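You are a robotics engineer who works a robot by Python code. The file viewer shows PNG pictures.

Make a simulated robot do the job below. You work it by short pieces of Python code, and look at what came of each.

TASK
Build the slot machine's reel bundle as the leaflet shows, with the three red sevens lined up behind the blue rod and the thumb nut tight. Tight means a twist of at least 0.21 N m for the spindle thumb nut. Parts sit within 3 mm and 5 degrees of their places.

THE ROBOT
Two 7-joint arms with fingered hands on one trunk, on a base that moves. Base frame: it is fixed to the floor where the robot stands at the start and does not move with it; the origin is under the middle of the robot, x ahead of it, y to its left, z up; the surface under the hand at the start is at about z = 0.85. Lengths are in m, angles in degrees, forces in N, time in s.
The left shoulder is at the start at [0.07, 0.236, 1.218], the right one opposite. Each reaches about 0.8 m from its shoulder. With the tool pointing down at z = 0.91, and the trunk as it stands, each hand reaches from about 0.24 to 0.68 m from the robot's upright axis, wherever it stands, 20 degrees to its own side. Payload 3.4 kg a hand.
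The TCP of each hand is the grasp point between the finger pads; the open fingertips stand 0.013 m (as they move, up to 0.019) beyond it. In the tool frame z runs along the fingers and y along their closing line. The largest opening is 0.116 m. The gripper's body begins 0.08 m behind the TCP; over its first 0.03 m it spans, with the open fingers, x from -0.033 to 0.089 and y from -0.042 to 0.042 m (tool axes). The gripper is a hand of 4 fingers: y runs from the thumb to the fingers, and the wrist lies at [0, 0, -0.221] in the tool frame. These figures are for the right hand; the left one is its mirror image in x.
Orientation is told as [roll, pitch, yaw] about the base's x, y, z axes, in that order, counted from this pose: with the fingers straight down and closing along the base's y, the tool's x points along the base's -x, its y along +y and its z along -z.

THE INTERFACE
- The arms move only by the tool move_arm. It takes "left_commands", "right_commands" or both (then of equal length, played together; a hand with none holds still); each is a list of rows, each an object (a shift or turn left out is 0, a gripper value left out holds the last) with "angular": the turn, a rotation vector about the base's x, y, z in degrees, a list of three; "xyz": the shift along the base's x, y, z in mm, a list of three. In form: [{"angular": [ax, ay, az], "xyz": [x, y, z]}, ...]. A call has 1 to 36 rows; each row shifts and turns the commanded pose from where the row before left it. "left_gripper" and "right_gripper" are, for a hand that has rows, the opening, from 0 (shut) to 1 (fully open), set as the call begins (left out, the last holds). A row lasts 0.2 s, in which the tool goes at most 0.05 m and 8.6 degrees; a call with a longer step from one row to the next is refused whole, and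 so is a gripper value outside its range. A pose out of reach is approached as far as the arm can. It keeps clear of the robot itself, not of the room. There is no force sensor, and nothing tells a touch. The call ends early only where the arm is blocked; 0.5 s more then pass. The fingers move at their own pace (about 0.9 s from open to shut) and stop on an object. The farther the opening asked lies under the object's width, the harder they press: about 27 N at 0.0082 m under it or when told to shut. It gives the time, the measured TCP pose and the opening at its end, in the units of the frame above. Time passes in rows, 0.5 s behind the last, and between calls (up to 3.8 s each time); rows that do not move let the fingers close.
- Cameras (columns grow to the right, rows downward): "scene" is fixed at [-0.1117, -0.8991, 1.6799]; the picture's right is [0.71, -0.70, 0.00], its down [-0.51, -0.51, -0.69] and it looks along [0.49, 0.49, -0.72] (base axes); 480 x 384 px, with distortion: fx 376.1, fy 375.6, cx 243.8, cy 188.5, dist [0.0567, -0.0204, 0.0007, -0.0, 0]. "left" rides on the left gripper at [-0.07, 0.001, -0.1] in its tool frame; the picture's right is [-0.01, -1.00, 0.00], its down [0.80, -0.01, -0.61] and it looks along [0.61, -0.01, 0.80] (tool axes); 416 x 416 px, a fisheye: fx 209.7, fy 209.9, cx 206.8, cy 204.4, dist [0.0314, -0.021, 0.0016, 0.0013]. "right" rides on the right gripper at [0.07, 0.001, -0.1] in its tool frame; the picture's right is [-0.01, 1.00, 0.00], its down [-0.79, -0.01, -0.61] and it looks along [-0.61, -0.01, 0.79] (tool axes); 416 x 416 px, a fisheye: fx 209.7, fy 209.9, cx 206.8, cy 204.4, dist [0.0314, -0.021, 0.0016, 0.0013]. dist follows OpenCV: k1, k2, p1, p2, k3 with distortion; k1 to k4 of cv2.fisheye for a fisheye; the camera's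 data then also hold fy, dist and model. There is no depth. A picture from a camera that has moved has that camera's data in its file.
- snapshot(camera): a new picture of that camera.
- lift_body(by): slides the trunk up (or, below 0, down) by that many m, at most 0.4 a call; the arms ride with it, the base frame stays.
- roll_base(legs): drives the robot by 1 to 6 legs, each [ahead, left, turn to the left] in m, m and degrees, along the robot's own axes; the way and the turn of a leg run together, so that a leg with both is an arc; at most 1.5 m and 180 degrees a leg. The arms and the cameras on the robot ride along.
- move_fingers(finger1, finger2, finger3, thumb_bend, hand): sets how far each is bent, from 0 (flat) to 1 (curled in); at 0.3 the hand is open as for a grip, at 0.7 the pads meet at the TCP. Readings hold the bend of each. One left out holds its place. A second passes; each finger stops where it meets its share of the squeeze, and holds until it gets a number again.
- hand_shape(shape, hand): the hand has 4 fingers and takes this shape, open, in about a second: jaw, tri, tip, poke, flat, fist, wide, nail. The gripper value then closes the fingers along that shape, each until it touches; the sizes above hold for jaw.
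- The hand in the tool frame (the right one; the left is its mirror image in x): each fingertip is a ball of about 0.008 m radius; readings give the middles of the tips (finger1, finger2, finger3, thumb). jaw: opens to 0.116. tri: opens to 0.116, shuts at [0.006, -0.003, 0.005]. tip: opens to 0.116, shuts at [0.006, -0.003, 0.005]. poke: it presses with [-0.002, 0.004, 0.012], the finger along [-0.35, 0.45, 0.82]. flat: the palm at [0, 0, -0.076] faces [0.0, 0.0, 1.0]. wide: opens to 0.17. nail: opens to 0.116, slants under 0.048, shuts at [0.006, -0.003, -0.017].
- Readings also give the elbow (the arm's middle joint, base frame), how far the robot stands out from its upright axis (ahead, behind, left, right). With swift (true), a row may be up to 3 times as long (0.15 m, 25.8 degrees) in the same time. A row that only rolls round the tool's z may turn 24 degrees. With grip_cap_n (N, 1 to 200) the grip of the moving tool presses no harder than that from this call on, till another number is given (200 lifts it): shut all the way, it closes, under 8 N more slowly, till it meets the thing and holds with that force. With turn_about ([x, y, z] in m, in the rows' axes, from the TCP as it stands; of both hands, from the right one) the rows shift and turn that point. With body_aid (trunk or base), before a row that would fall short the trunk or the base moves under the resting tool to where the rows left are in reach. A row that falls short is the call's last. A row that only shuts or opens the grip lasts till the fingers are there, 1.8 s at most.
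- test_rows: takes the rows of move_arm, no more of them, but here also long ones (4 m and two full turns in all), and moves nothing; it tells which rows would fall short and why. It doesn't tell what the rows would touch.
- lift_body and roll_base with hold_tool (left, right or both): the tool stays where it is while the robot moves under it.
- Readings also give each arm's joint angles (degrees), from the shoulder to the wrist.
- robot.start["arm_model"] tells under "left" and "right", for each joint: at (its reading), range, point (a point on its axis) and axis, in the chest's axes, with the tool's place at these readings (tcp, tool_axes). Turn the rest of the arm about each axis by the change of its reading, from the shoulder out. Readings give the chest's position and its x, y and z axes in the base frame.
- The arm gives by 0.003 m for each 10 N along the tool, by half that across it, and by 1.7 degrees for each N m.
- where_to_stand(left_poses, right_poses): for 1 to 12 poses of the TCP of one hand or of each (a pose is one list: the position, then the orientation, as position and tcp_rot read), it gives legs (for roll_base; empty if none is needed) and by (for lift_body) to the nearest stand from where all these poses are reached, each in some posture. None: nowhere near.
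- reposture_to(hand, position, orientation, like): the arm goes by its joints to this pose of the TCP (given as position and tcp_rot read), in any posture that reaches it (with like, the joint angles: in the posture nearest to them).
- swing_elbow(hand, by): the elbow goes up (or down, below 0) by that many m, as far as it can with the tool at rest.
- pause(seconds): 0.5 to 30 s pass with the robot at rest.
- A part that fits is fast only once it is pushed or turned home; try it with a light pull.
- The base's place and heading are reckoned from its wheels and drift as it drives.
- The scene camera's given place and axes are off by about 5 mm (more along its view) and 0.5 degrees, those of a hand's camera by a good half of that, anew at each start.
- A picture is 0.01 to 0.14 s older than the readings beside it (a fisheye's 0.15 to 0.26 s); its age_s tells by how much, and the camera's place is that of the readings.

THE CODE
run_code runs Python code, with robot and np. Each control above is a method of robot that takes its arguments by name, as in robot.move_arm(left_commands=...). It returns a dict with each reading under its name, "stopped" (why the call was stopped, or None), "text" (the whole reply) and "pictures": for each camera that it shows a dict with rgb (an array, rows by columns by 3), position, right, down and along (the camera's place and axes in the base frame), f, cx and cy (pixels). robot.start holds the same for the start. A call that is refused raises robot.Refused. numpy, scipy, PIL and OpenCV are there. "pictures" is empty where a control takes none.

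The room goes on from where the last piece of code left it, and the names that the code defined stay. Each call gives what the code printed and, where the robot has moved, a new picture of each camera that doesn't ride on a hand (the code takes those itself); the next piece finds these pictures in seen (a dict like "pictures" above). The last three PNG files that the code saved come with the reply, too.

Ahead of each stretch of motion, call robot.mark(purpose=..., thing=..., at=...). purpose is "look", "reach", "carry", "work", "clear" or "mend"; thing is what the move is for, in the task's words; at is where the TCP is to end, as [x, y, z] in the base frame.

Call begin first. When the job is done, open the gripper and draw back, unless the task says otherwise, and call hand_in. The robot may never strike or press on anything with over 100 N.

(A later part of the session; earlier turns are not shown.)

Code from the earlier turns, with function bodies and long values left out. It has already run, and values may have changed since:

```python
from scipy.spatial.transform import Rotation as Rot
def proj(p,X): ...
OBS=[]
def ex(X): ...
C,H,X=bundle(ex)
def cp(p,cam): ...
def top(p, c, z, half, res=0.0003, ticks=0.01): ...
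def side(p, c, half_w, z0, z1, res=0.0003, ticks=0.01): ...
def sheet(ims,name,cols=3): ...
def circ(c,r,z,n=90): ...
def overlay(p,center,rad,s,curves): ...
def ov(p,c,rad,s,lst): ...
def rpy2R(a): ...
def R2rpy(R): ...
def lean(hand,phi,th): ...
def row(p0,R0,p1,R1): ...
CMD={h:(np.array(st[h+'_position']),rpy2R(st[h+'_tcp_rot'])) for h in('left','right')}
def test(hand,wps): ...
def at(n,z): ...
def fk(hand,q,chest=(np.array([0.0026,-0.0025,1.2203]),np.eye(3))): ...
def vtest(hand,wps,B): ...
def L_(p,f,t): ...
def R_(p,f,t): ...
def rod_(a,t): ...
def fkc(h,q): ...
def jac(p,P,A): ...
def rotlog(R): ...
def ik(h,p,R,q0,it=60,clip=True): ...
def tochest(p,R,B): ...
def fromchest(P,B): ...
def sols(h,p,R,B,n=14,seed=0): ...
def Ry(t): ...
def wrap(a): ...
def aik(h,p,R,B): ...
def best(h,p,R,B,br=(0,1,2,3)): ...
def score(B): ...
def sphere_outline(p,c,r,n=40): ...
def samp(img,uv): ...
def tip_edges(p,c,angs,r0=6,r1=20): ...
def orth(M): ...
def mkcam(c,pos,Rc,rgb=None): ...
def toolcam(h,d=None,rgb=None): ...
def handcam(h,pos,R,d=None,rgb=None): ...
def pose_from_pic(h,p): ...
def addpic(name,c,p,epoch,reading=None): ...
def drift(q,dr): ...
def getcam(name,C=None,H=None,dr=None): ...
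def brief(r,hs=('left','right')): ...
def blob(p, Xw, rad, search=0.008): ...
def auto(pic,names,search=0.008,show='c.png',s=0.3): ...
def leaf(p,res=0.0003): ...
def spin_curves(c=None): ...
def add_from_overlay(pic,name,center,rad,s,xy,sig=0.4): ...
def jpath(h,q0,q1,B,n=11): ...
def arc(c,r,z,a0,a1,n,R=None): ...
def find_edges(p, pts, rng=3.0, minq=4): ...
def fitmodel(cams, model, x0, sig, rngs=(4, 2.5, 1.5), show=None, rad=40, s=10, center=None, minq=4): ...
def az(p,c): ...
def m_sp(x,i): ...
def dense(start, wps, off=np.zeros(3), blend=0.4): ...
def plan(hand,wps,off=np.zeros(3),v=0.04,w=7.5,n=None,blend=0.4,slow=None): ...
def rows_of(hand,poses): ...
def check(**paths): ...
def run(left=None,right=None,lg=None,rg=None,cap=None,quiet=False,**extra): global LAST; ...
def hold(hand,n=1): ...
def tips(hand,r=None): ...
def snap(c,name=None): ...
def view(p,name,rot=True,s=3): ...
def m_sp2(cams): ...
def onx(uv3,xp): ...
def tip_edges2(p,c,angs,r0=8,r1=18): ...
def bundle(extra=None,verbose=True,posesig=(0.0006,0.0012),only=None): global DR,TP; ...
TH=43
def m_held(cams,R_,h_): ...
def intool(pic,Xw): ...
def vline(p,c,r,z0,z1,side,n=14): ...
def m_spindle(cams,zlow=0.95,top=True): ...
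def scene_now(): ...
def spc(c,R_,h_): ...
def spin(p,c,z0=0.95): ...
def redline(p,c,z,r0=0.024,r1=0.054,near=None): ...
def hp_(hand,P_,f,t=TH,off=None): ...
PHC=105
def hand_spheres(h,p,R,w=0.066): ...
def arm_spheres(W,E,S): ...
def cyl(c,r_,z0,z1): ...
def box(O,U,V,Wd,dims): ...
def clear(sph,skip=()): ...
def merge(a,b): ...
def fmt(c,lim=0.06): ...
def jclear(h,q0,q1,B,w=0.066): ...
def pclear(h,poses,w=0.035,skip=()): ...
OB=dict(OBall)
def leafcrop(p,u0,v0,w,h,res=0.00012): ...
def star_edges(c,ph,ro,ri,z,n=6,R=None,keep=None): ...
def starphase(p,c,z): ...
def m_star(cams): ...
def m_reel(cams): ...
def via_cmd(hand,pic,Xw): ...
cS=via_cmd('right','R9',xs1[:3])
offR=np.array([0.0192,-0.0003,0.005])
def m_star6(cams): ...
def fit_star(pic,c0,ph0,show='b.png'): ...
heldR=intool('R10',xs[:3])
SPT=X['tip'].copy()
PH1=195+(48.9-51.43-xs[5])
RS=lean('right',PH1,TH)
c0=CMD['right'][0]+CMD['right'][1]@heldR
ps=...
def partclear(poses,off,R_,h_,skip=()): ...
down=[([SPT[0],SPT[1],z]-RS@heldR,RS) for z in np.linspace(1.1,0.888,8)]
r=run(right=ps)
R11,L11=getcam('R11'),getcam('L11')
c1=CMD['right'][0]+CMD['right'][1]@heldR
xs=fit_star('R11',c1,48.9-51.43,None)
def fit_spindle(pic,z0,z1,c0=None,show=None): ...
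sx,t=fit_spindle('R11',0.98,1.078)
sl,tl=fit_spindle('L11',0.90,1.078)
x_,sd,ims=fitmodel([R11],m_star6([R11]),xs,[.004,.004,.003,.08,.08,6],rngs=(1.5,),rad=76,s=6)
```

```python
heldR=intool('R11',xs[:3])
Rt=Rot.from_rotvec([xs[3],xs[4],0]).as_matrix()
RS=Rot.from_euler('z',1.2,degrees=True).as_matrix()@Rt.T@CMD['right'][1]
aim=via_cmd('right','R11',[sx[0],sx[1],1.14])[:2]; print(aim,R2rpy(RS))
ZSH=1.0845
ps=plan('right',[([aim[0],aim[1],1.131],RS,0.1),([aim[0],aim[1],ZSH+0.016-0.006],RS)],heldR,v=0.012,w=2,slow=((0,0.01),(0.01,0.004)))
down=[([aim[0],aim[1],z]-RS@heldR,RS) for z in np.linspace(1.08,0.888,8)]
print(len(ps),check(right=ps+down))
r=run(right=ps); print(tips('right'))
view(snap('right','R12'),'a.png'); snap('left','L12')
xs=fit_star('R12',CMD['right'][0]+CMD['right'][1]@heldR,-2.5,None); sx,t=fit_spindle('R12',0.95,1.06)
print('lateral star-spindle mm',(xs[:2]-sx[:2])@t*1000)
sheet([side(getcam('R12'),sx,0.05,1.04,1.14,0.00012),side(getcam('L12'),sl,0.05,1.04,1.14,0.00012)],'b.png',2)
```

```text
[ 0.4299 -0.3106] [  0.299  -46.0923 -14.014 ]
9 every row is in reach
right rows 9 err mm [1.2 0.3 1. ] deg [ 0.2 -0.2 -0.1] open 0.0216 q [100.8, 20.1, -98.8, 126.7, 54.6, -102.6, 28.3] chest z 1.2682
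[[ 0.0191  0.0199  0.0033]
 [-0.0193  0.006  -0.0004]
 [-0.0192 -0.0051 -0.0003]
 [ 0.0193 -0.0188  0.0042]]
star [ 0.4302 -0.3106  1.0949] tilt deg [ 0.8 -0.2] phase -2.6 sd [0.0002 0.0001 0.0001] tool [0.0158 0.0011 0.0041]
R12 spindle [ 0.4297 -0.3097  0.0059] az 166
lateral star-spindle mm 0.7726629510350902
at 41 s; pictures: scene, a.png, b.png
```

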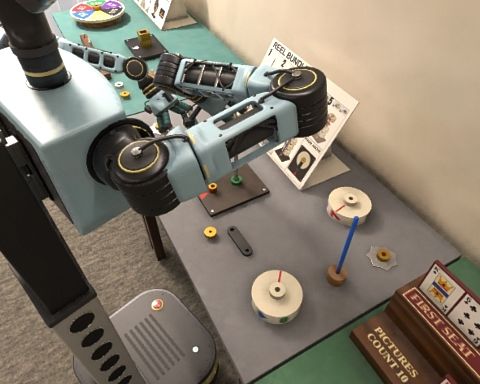

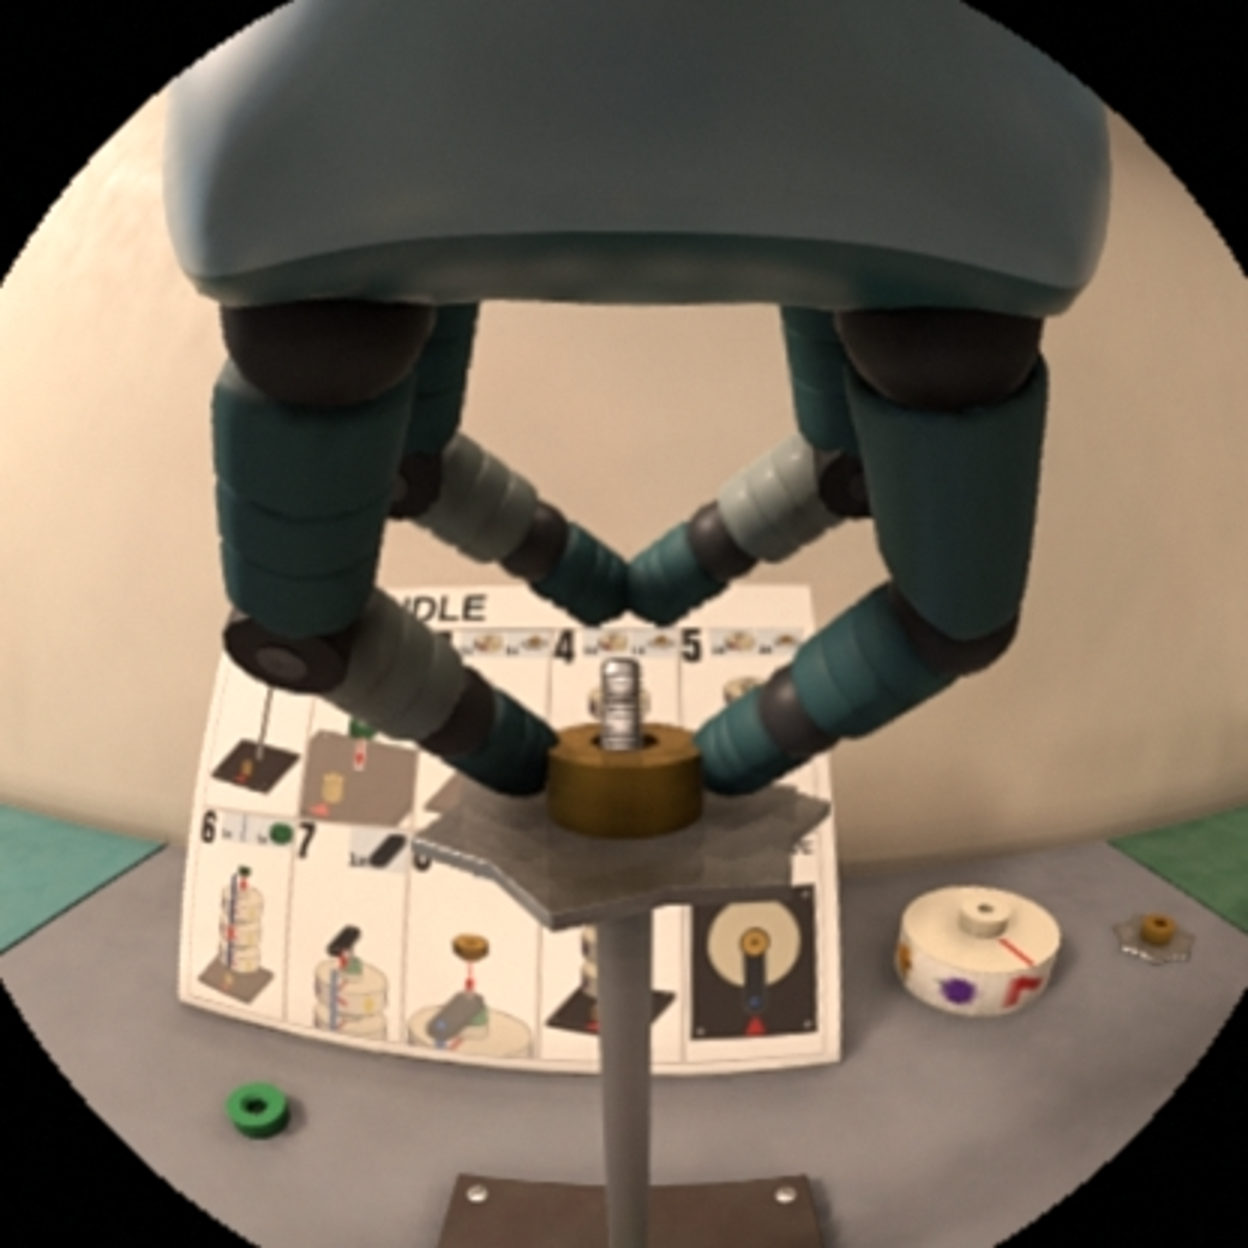

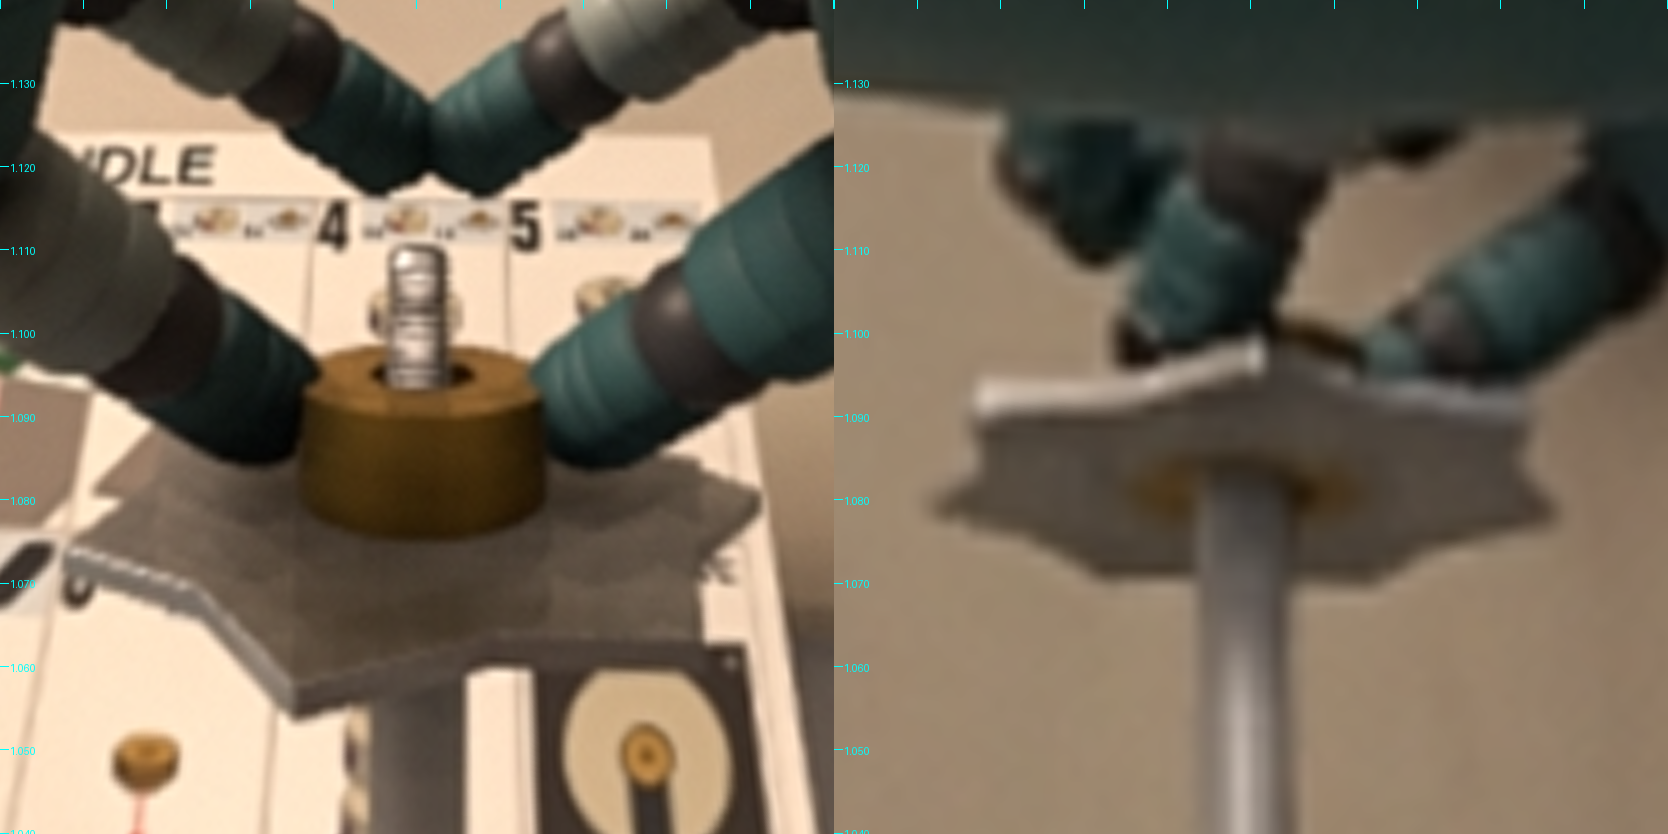

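```python
aim=aim+[-0.0002,0.0006]
ps=plan('right',[([aim[0],aim[1],1.075],RS,0.1),([aim[0],aim[1],0.8885],RS)],heldR,v=0.022,slow=((0.01,0.008),(0.006,0.005)))
print(len(ps),check(right=ps),pclear('right',ps,0.02))
r=run(right=ps); print(tips('right'))
view(snap('right','R13'),'a.png'); snap('left','L13')
xs=fit_star('R13',CMD['right'][0]+CMD['right'][1]@heldR,-2.5,None)
sheet([side(getcam('L13'),sl,0.06,0.845,0.945,0.00012)],'b.png',2)
```

```text
14 every row is in reach spindle 5 (tip), socket 17 (camera), table 28 (tip)
right rows 14 err mm [ 0.1 -1.3  2. ] deg [0.2 0.  0. ] open 0.0211 q [81.2, 11.1, -122.6, 111.0, 29.4, -90.4, 41.5] chest z 1.2664
[[ 0.0191  0.0199  0.0033]
 [-0.0193  0.006  -0.0004]
 [-0.0192 -0.0051 -0.0003]
 [ 0.0176 -0.019   0.0036]]
star [ 0.4283 -0.3108  0.8897] tilt deg [-0.1 -0.6] phase -0.6 sd [0.0002 0.0001 0.0001] tool [0.0161 0.0007 0.0028]
at 44 s; pictures: scene, a.png, b.png
```

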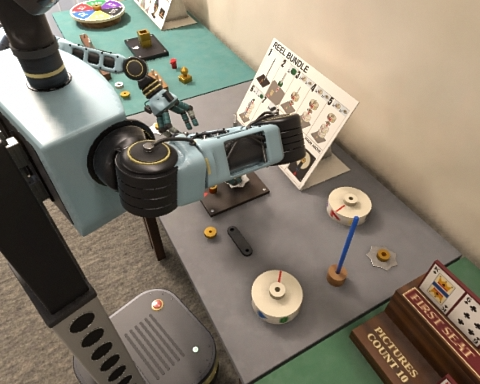

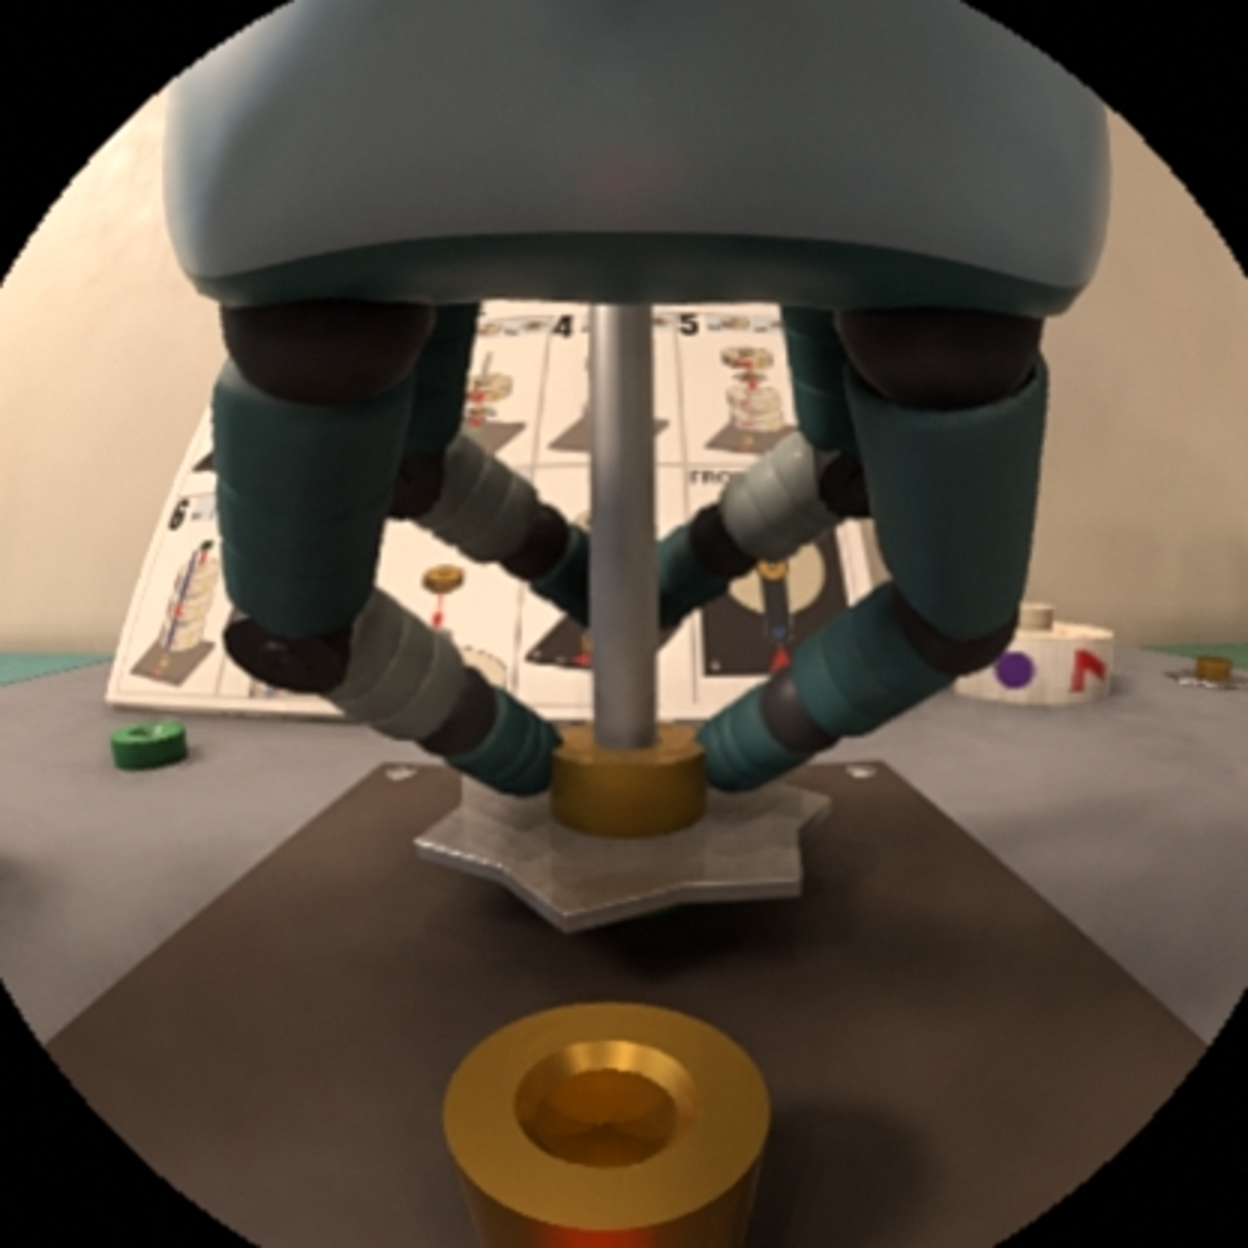

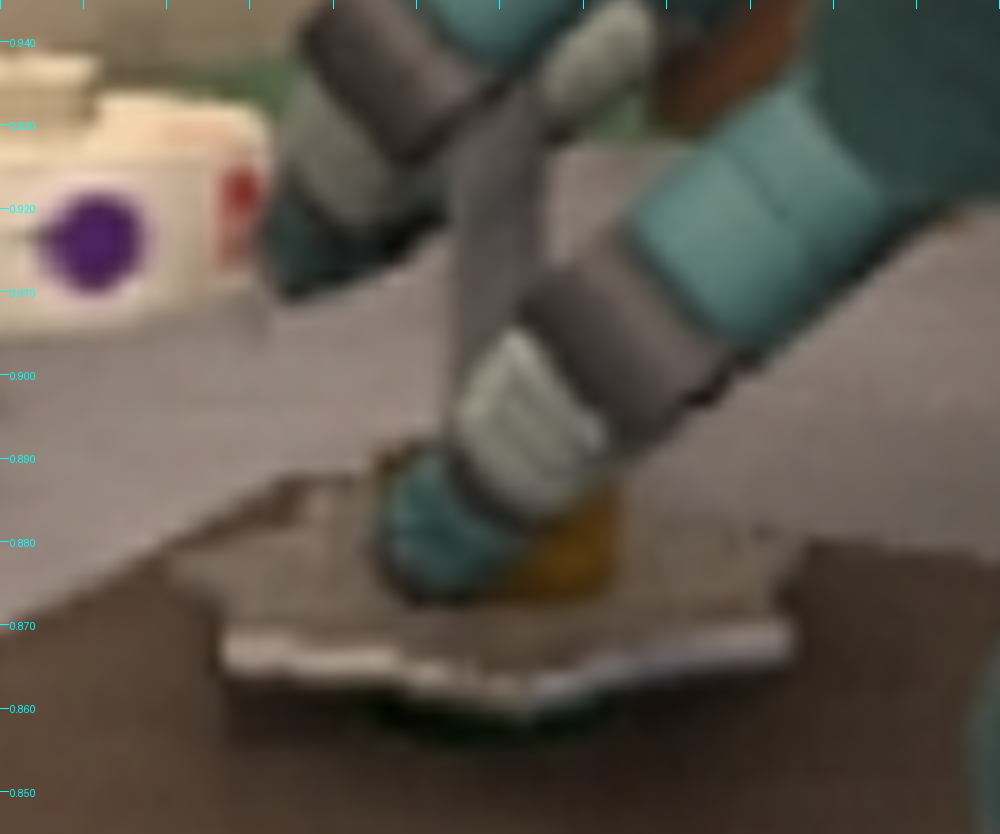

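```python
robot.mark(purpose='clear',thing='first star wheel',at=[0.375,-0.297,0.96])
r=run(right=hold('right',3),rg=0.47,cap=200); print(tips('right'))
snap('left','L14'); L14=getcam('L14')
xr,sd,ims2=fitmodel([L14],m_reel([L14]),list(X['reelC'])+[0.0183,0.0143,0.0064,0.0591],[.003,.003,.003,.0002,.0005,.0003,.0002],rngs=(5,3,1.5),rad=104,s=4,show='a.png'); print(xr,sd)
cC=via_cmd('left','L14',xr[:3]); print(cC,X['reelC'],redline(L14,xr,xr[2]-0.0143,near=106))
c0=CMD['right'][0]+CMD['right'][1]@offR; zt_=CMD['right'][1][:,2]
PHB=172
psR=plan('right',[(c0-zt_*0.08,CMD['right'][1]),([0.40,-0.44,0.985],lean('right',168,TH)),([0.47,-0.575,0.975],lean('right',PHB,TH)),(at('reelB',0.938),lean('right',PHB,TH))],offR,v=0.045,slow=((0.01,0.015),(0,0.02)))
print(len(psR),pclear('right',psR,0.036)); 
more=[hp_('right',at('reelB',0.893),PHB),hp_('right',at('reelB',0.95),PHB),hp_('right',[0.49,-0.56,1.08],PHB),hp_('right',[0.46,-0.44,1.19],166),hp_('right',at('tip',1.17),162),hp_('right',at('tip',0.99),162)]
print(check(right=psR+more))
```

```text
right rows 3 err mm [ 0.3 -1.1  1.5] deg [0.2 0.  0.1] open 0.0552 q [81.2, 10.9, -122.5, 110.8, 29.5, -90.4, 41.4] chest z 1.2664
[[ 0.0195  0.0356  0.004 ]
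 [-0.0185  0.0347  0.0055]
 [-0.0188 -0.0354  0.0054]
 [ 0.0178 -0.0357  0.0056]]
[ 0.4049 -0.0947  0.8982  0.0183  0.0142  0.0064  0.0591] [0.0001 0.0003 0.0003 0.0001 0.0001 0.0001 0.0002]
[ 0.405  -0.096   0.8986] [ 0.4047 -0.0925  0.8987] (np.float64(106.87182464553214), np.float64(106.73766323588049))
14 spindle 4 (tip), socket 24 (camera), reelB 30 (tip), table 33 (tip)
every row is in reach
at 46 s; pictures: scene, a.png
```

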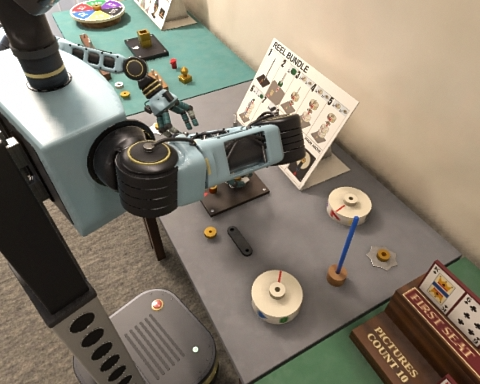

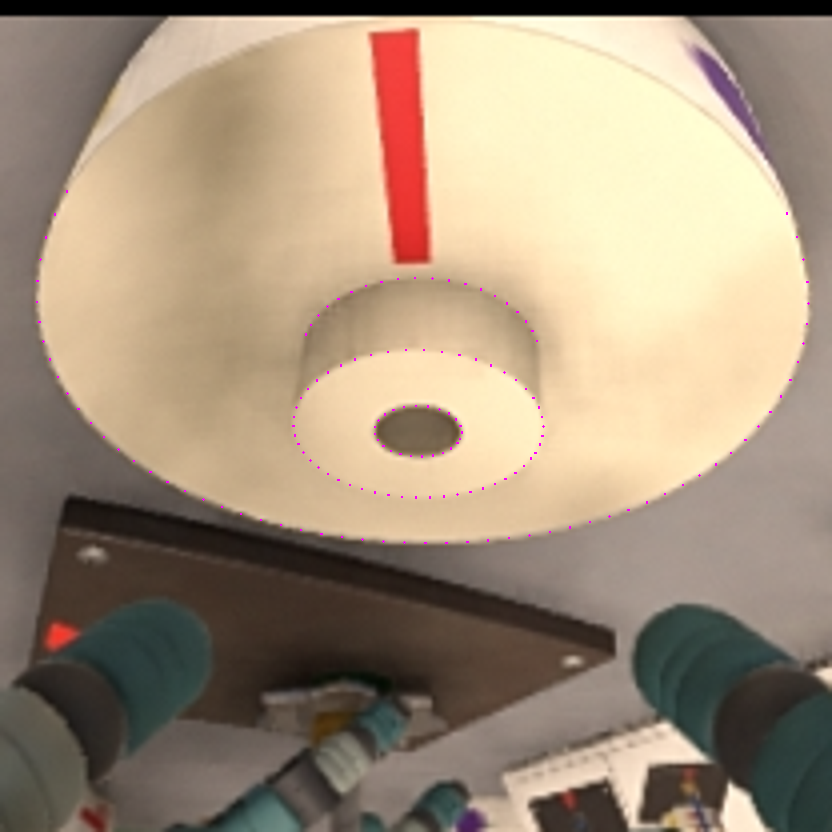

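```python
psR=plan('right',[(c0-zt_*0.105,CMD['right'][1],0.25),([0.39,-0.44,0.99],lean('right',168,TH)),([0.47,-0.575,0.975],lean('right',PHB,TH)),(at('reelB',0.938),lean('right',PHB,TH))],offR,v=0.045,slow=((0.01,0.015),(0,0.02)))
print(len(psR),pclear('right',psR,0.036),check(right=psR))
robot.mark(purpose='reach',thing='second reel',at=[float(v) for v in psR[-1][0]])
r=run(right=psR); print(r['right_elbow'])
view(snap('right','R15'),'a.png'); view(snap('left','L15'),'b.png'); L15=getcam('L15')
xr,sd,ims2=fitmodel([L15],m_reel([L15]),list(X['reelC'])+[0.0183,0.0143,0.0064,0.0591],[.003,.003,.003,.0002,.0005,.0003,.0002],rngs=(5,3,1.5),rad=104,s=4); print(xr,sd)
cC=via_cmd('left','L15',xr[:3]); print(cC)
```

```text
15 spindle 15 (tip), socket 24 (camera), reelB 30 (tip), table 33 (tip) every row is in reach
right rows 15 err mm [ 0.5 -0.3  0. ] deg [-0.1 -0.1  0. ] open 0.0553 q [93.6, 60.6, -121.8, 100.2, 36.0, -41.2, -9.0] chest z 1.2692
[0.2219, -0.7354, 1.2617]
[ 0.4052 -0.0942  0.8987  0.0183  0.0141  0.0064  0.0591] [0.0001 0.0003 0.0003 0.0001 0.0001 0.0001 0.0002]
[ 0.405  -0.095   0.8984]
at 50 s; pictures: scene, a.png, b.png
```

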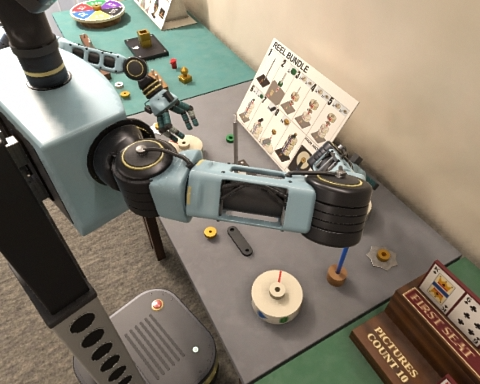

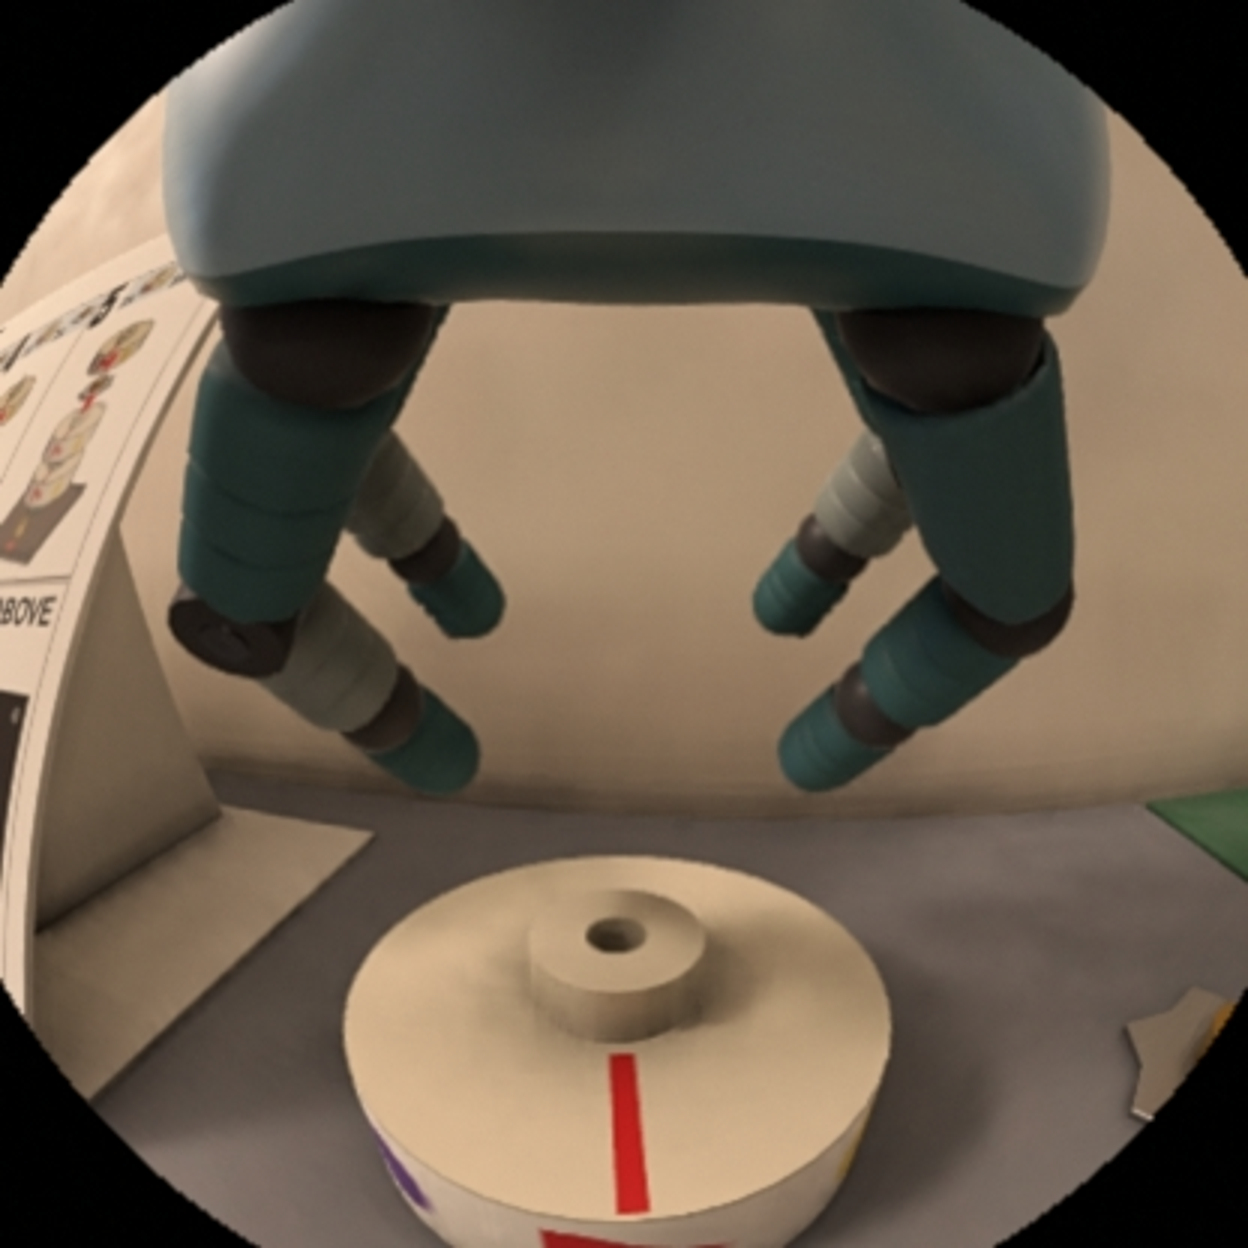

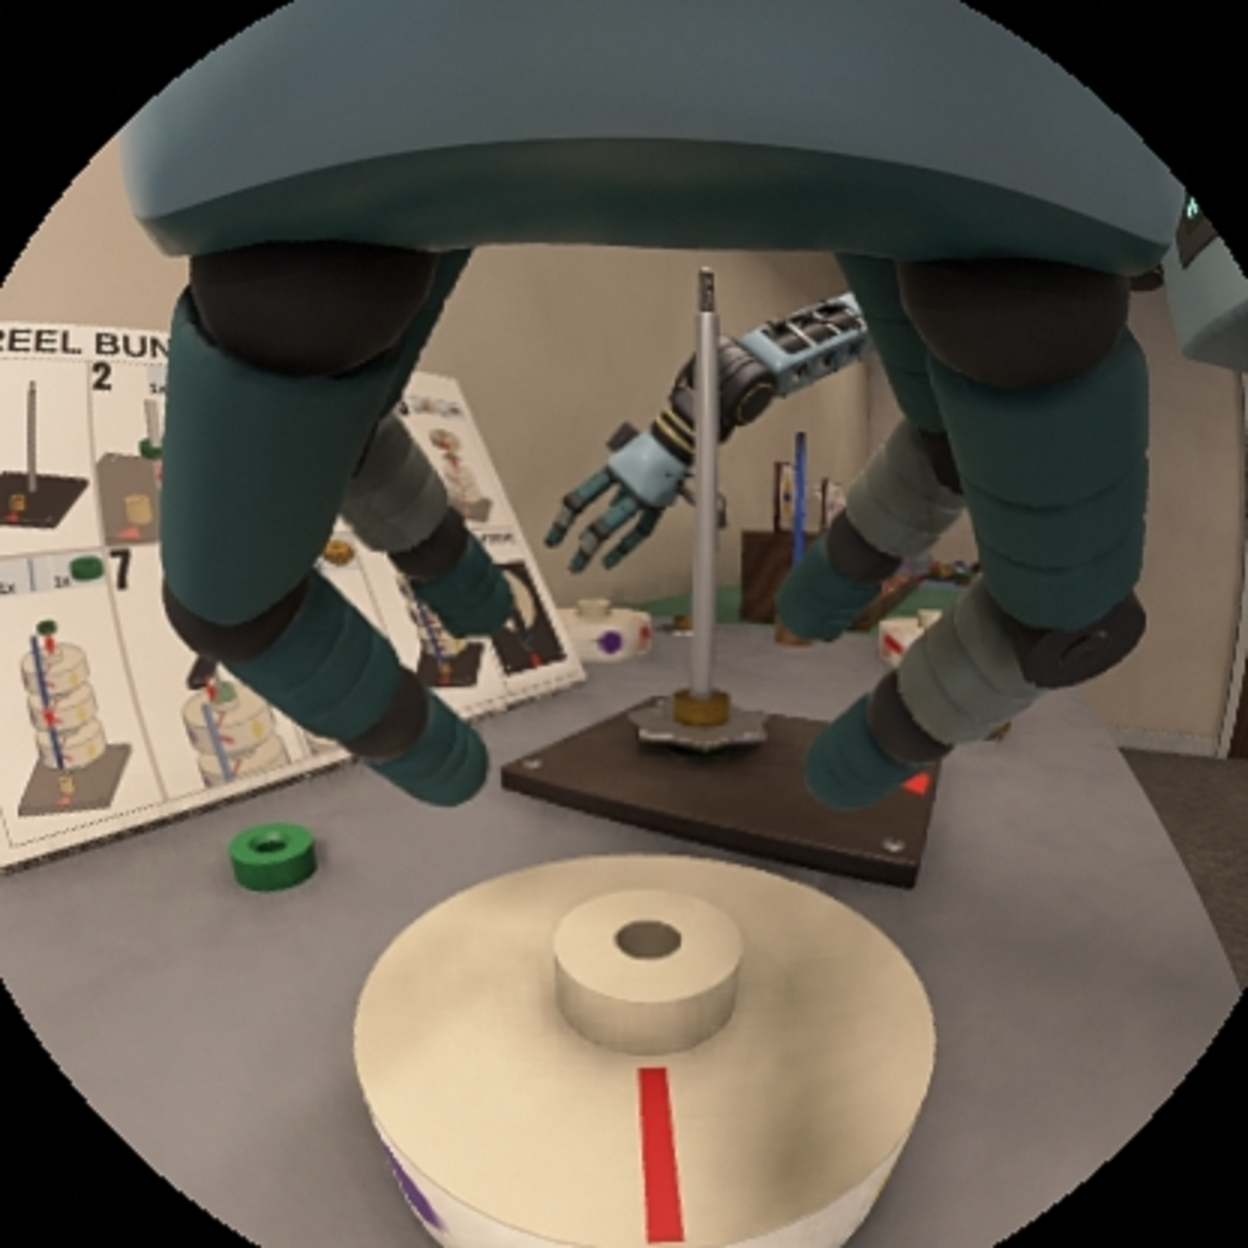

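```python
offL=np.array([-0.0188,0.0003,0.0045])
RP=lean('left',PHC,TH)
ps=plan('left',[(cC+[0,0,-0.0053],RP)],offL,v=0.014,slow=((0,0.014),(0.005,0.007)))
robot.mark(purpose='reach',thing='first reel',at=[float(v) for v in ps[-1][0]])
r=run(left=ps)
r=run(left=hold('left',4),lg=0.2,cap=24); print(tips('left'),r['left_bend'])
view(snap('left','L16'),'a.png')
RH,HH,RD,RHO=0.0183,0.0142,0.0591,0.0064
def m_reel6(cams,hole=True):
    def f(x,i):
        c=x[:3]; a=az(cams[i],c); Rt=Rot.from_rotvec([x[3],x[4],0]).as_matrix()
        out=[arc(c,RH,0,a-70,a+70,24,Rt),arc(c,RH,-HH,a-65,a+65,20,Rt),arc(c,RD,-HH,a-95,a+95,60,Rt),arc(c,RH,0,a+125,a+155,8,Rt),arc(c,RH,0,a+205,a+235,8,Rt)]
        if hole: out.append(arc(c,RHO,0,0,350,20,Rt))
        t=np.radians(x[5]); u=np.array([np.cos(t),np.sin(t),0]); v=np.array([-np.sin(t),np.cos(t),0]); s=np.linspace(0.026,0.055,14)[:,None]
        for sg in(1,-1): out.append(np.array(c)+(s*u+sg*0.002*v+[0,0,-HH])@Rt.T)
        return out
    return f
def fit_reel(pic,c0,ph0,show='b.png',hole=True,tilt=(0,0),rngs=(6,3,1.5)):
    p=getcam(pic)
    x,sd,ims=fitmodel([p],m_reel6([p],hole),list(c0)+list(tilt)+[ph0],[.004,.004,.003,.08,.08,6],rngs=rngs,rad=120,s=4,show=show,minq=2)
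    print('reel',x[:3],'tilt deg',np.round(np.degrees(x[3:5]),1),'line %.1f'%x[5],'sd',sd[:3],'tool',intool(pic,x[:3])); return x
xr=fit_reel('L16',cC,106.6)
```

```text
left rows 5 err mm [-0.7  1.   2.3] deg [0.2 0.2 0.2] open 0.0543 q [35.7, 71.8, -66.4, 113.8, 98.9, -37.8, -143.5] chest z 1.2694
left rows 4 err mm [ 0.6 -0.   1.7] deg [0.  0.4 0.1] open 0.0261 q [35.8, 71.6, -66.3, 113.7, 99.0, -38.1, -143.4] chest z 1.2692
[[-0.0194  0.0235  0.004 ]
 [ 0.0185  0.0061 -0.0006]
 [ 0.0186 -0.0057 -0.0013]
 [-0.0179 -0.0219  0.0036]] [0.6, 0.72, 0.72, 0.59]
reel [ 0.4052 -0.0925  0.8982] tilt deg [-1.1 -0.3] line 108.2 sd [0.     0.0001 0.    ] tool [-0.0176  0.0002  0.    ]
at 53 s; pictures: scene, a.png, b.png
```

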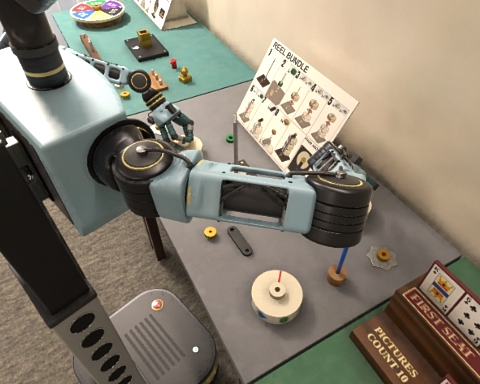

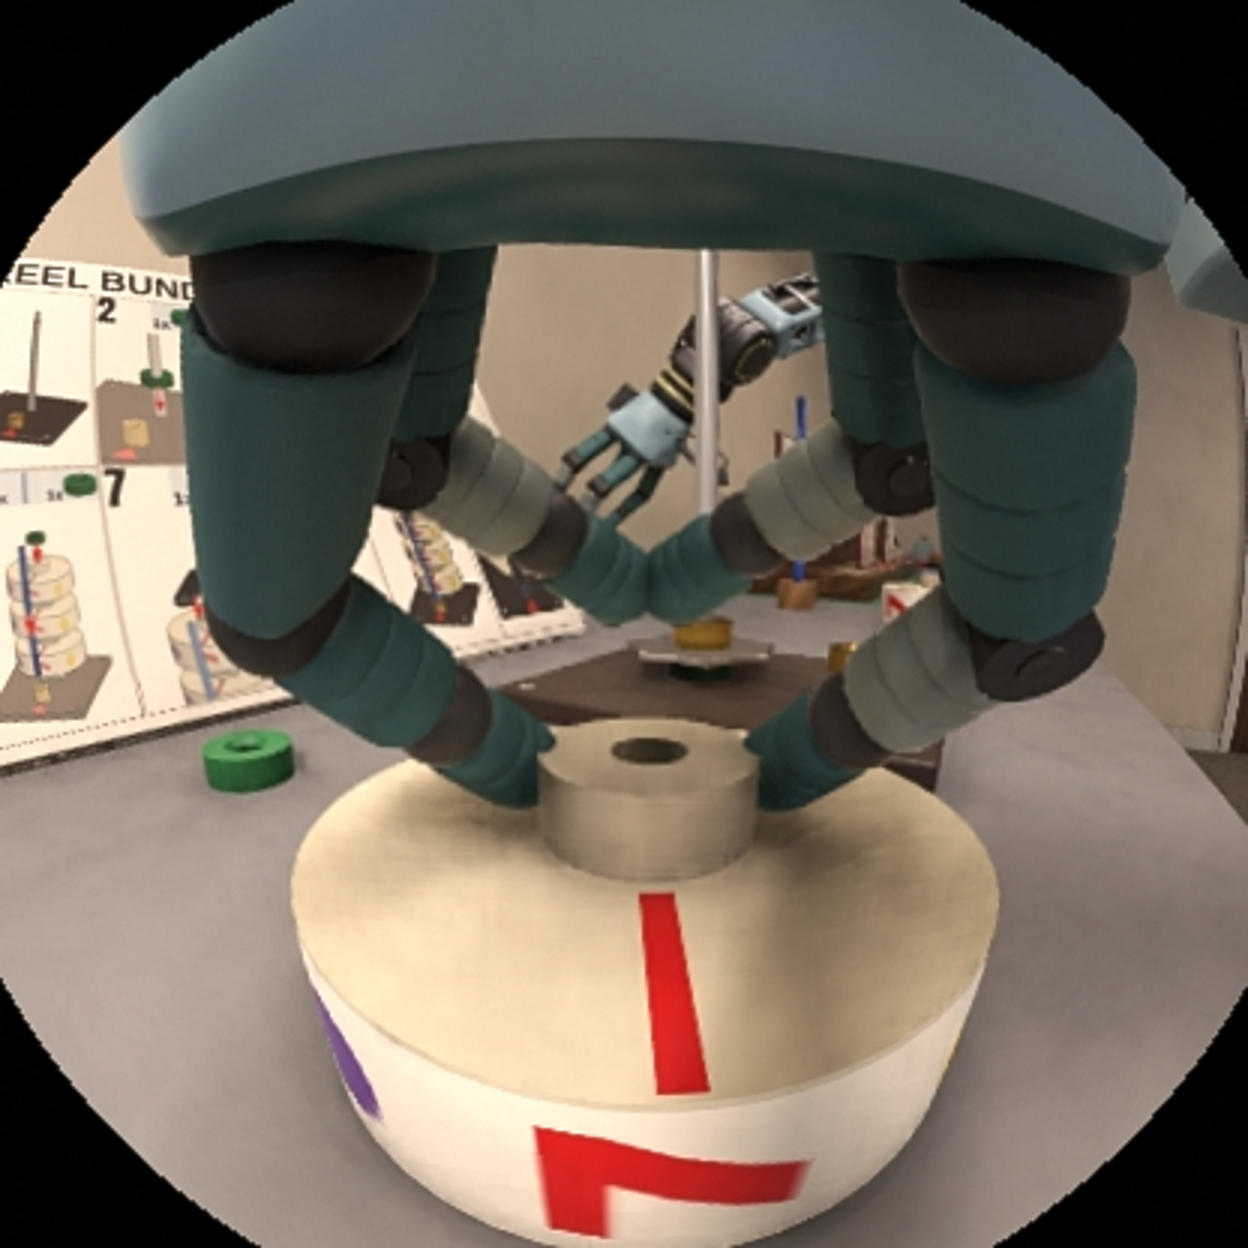

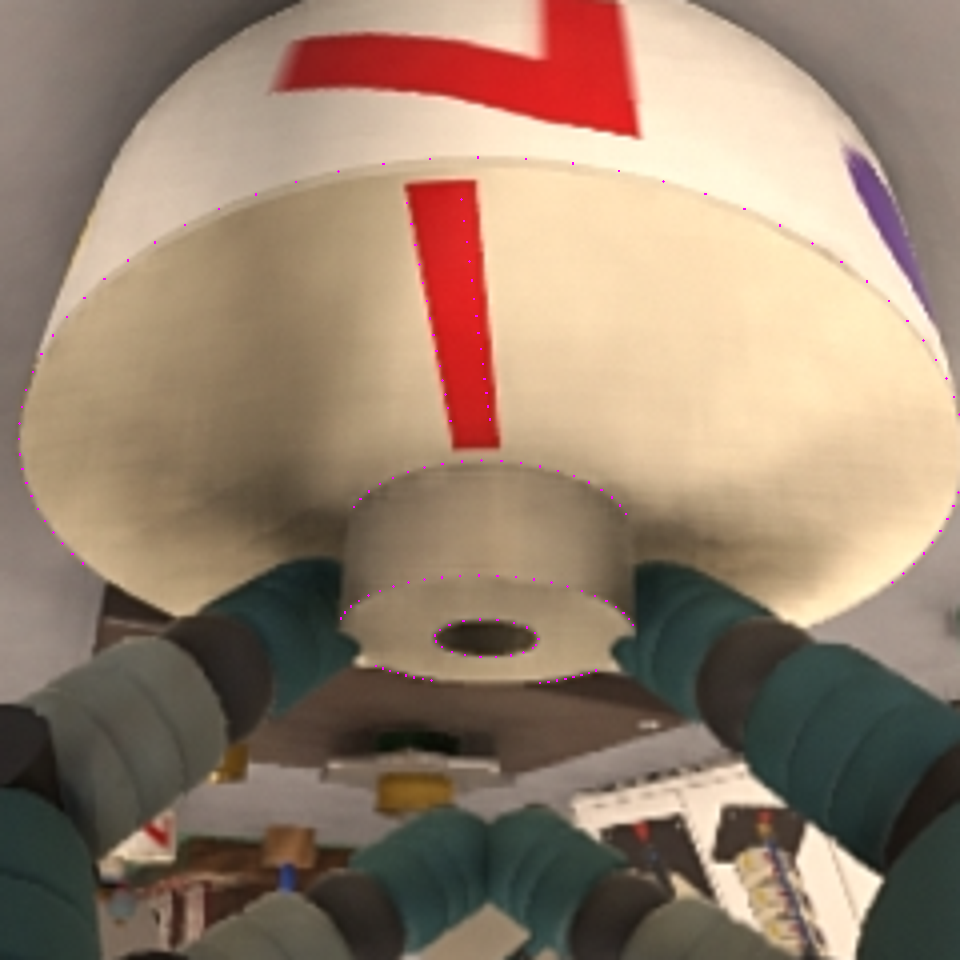

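```python
def m_reel6(cams,hole=True):
    def f(x,i):
        c=x[:3]; a=az(cams[i],c); Rt=Rot.from_rotvec([x[3],x[4],0]).as_matrix()
        out=[arc(c,RH,0,a-70,a+70,24,Rt),arc(c,RH,-HH,a-65,a+65,20,Rt),arc(c,RD,-HH,a-95,a+95,60,Rt),arc(c,RH,0,a+125,a+155,8,Rt),arc(c,RH,0,a+205,a+235,8,Rt)]
        if hole: out.append(arc(c,RHO,0,0,350,20,Rt))
        t=np.radians(x[5]); u=np.array([np.cos(t),np.sin(t),0]); v=np.array([-np.sin(t),np.cos(t),0]); s=np.linspace(0.026,0.055,14)[:,None]
        for sg in(1,-1): out.append(np.array(c)+(s*u+sg*0.0025*v+[0,0,-HH])@Rt.T)
        # the drum's two side outlines
        d=np.linalg.norm(cams[i]['position'][:2]-np.array(c[:2])); b=np.degrees(np.arccos(RD/d))
        for sg in(1,-1):
            t=np.radians(a+sg*b); out.append(np.array(c)+np.stack([np.full(12,RD*np.cos(t)),np.full(12,RD*np.sin(t)),np.linspace(-HH-0.004,-0.046,12)],1)@Rt.T)
        return out
    return f
xr=fit_reel('L16',xr[:3],107.5,None); heldL=intool('L16',xr[:3])
TGT=164.6
PH=PHC+TGT-xr[5]; RS=lean('left',PH,TH); print(PH)
c0=CMD['left'][0]+CMD['left'][1]@heldL
aim=np.array([SPT[0]+0.0005,SPT[1]+0.0012])
ps=plan('left',[(c0+[0,0,0.06],CMD['left'][1]),([0.42,-0.17,1.195],lean('left',140,TH)),([aim[0],aim[1],1.111+0.014+0.049],RS)],heldL,v=0.04,w=6,slow=((0.008,0.007),(0.0,0.010)))
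del OB['reelC']
print(pclear('left',ps,0.023)); print(partclear(ps,heldL,0.059,0.049))
down=[([aim[0],aim[1],z]-RS@heldL,RS) for z in np.linspace(1.15,0.937,8)]
t=check(left=ps+down); print(len(ps),t)
if 'every row' in t:
    robot.mark(purpose='carry',thing='first reel',at=[float(v) for v in down[-1][0]])
    r=run(left=ps); print(tips('left'))
    view(snap('left','L17'),'a.png')
    xr=fit_reel('L17',CMD['left'][0]+CMD['left'][1]@heldL,TGT,'b.png')
```

```text
reel [ 0.4052 -0.0924  0.8982] tilt deg [-1.  -0.2] line 107.6 sd [0. 0. 0.] tool [-0.0177  0.0001 -0.0001]
162.02686515326712
table 38 (tip), spindle 51 (tip)
table 1 (part), spindle 12 (part)
17 every row is in reach
left rows 17 err mm [-0.6  0.7  0.2] deg [ 0.2  0.  -0.1] open 0.0249 q [83.0, 16.9, -69.4, 121.6, 50.1, -101.8, -16.0] chest z 1.2704
[[-0.0188  0.024   0.0053]
 [ 0.019   0.0115  0.0019]
 [ 0.0189 -0.0097  0.0018]
 [-0.0175 -0.0223  0.005 ]]
reel [ 0.43   -0.3098  1.1729] tilt deg [-0.  -2.2] line 163.6 sd [0. 0. 0.] tool [-0.0184  0.0005  0.0011]
at 57 s; pictures: scene, a.png, b.png
```

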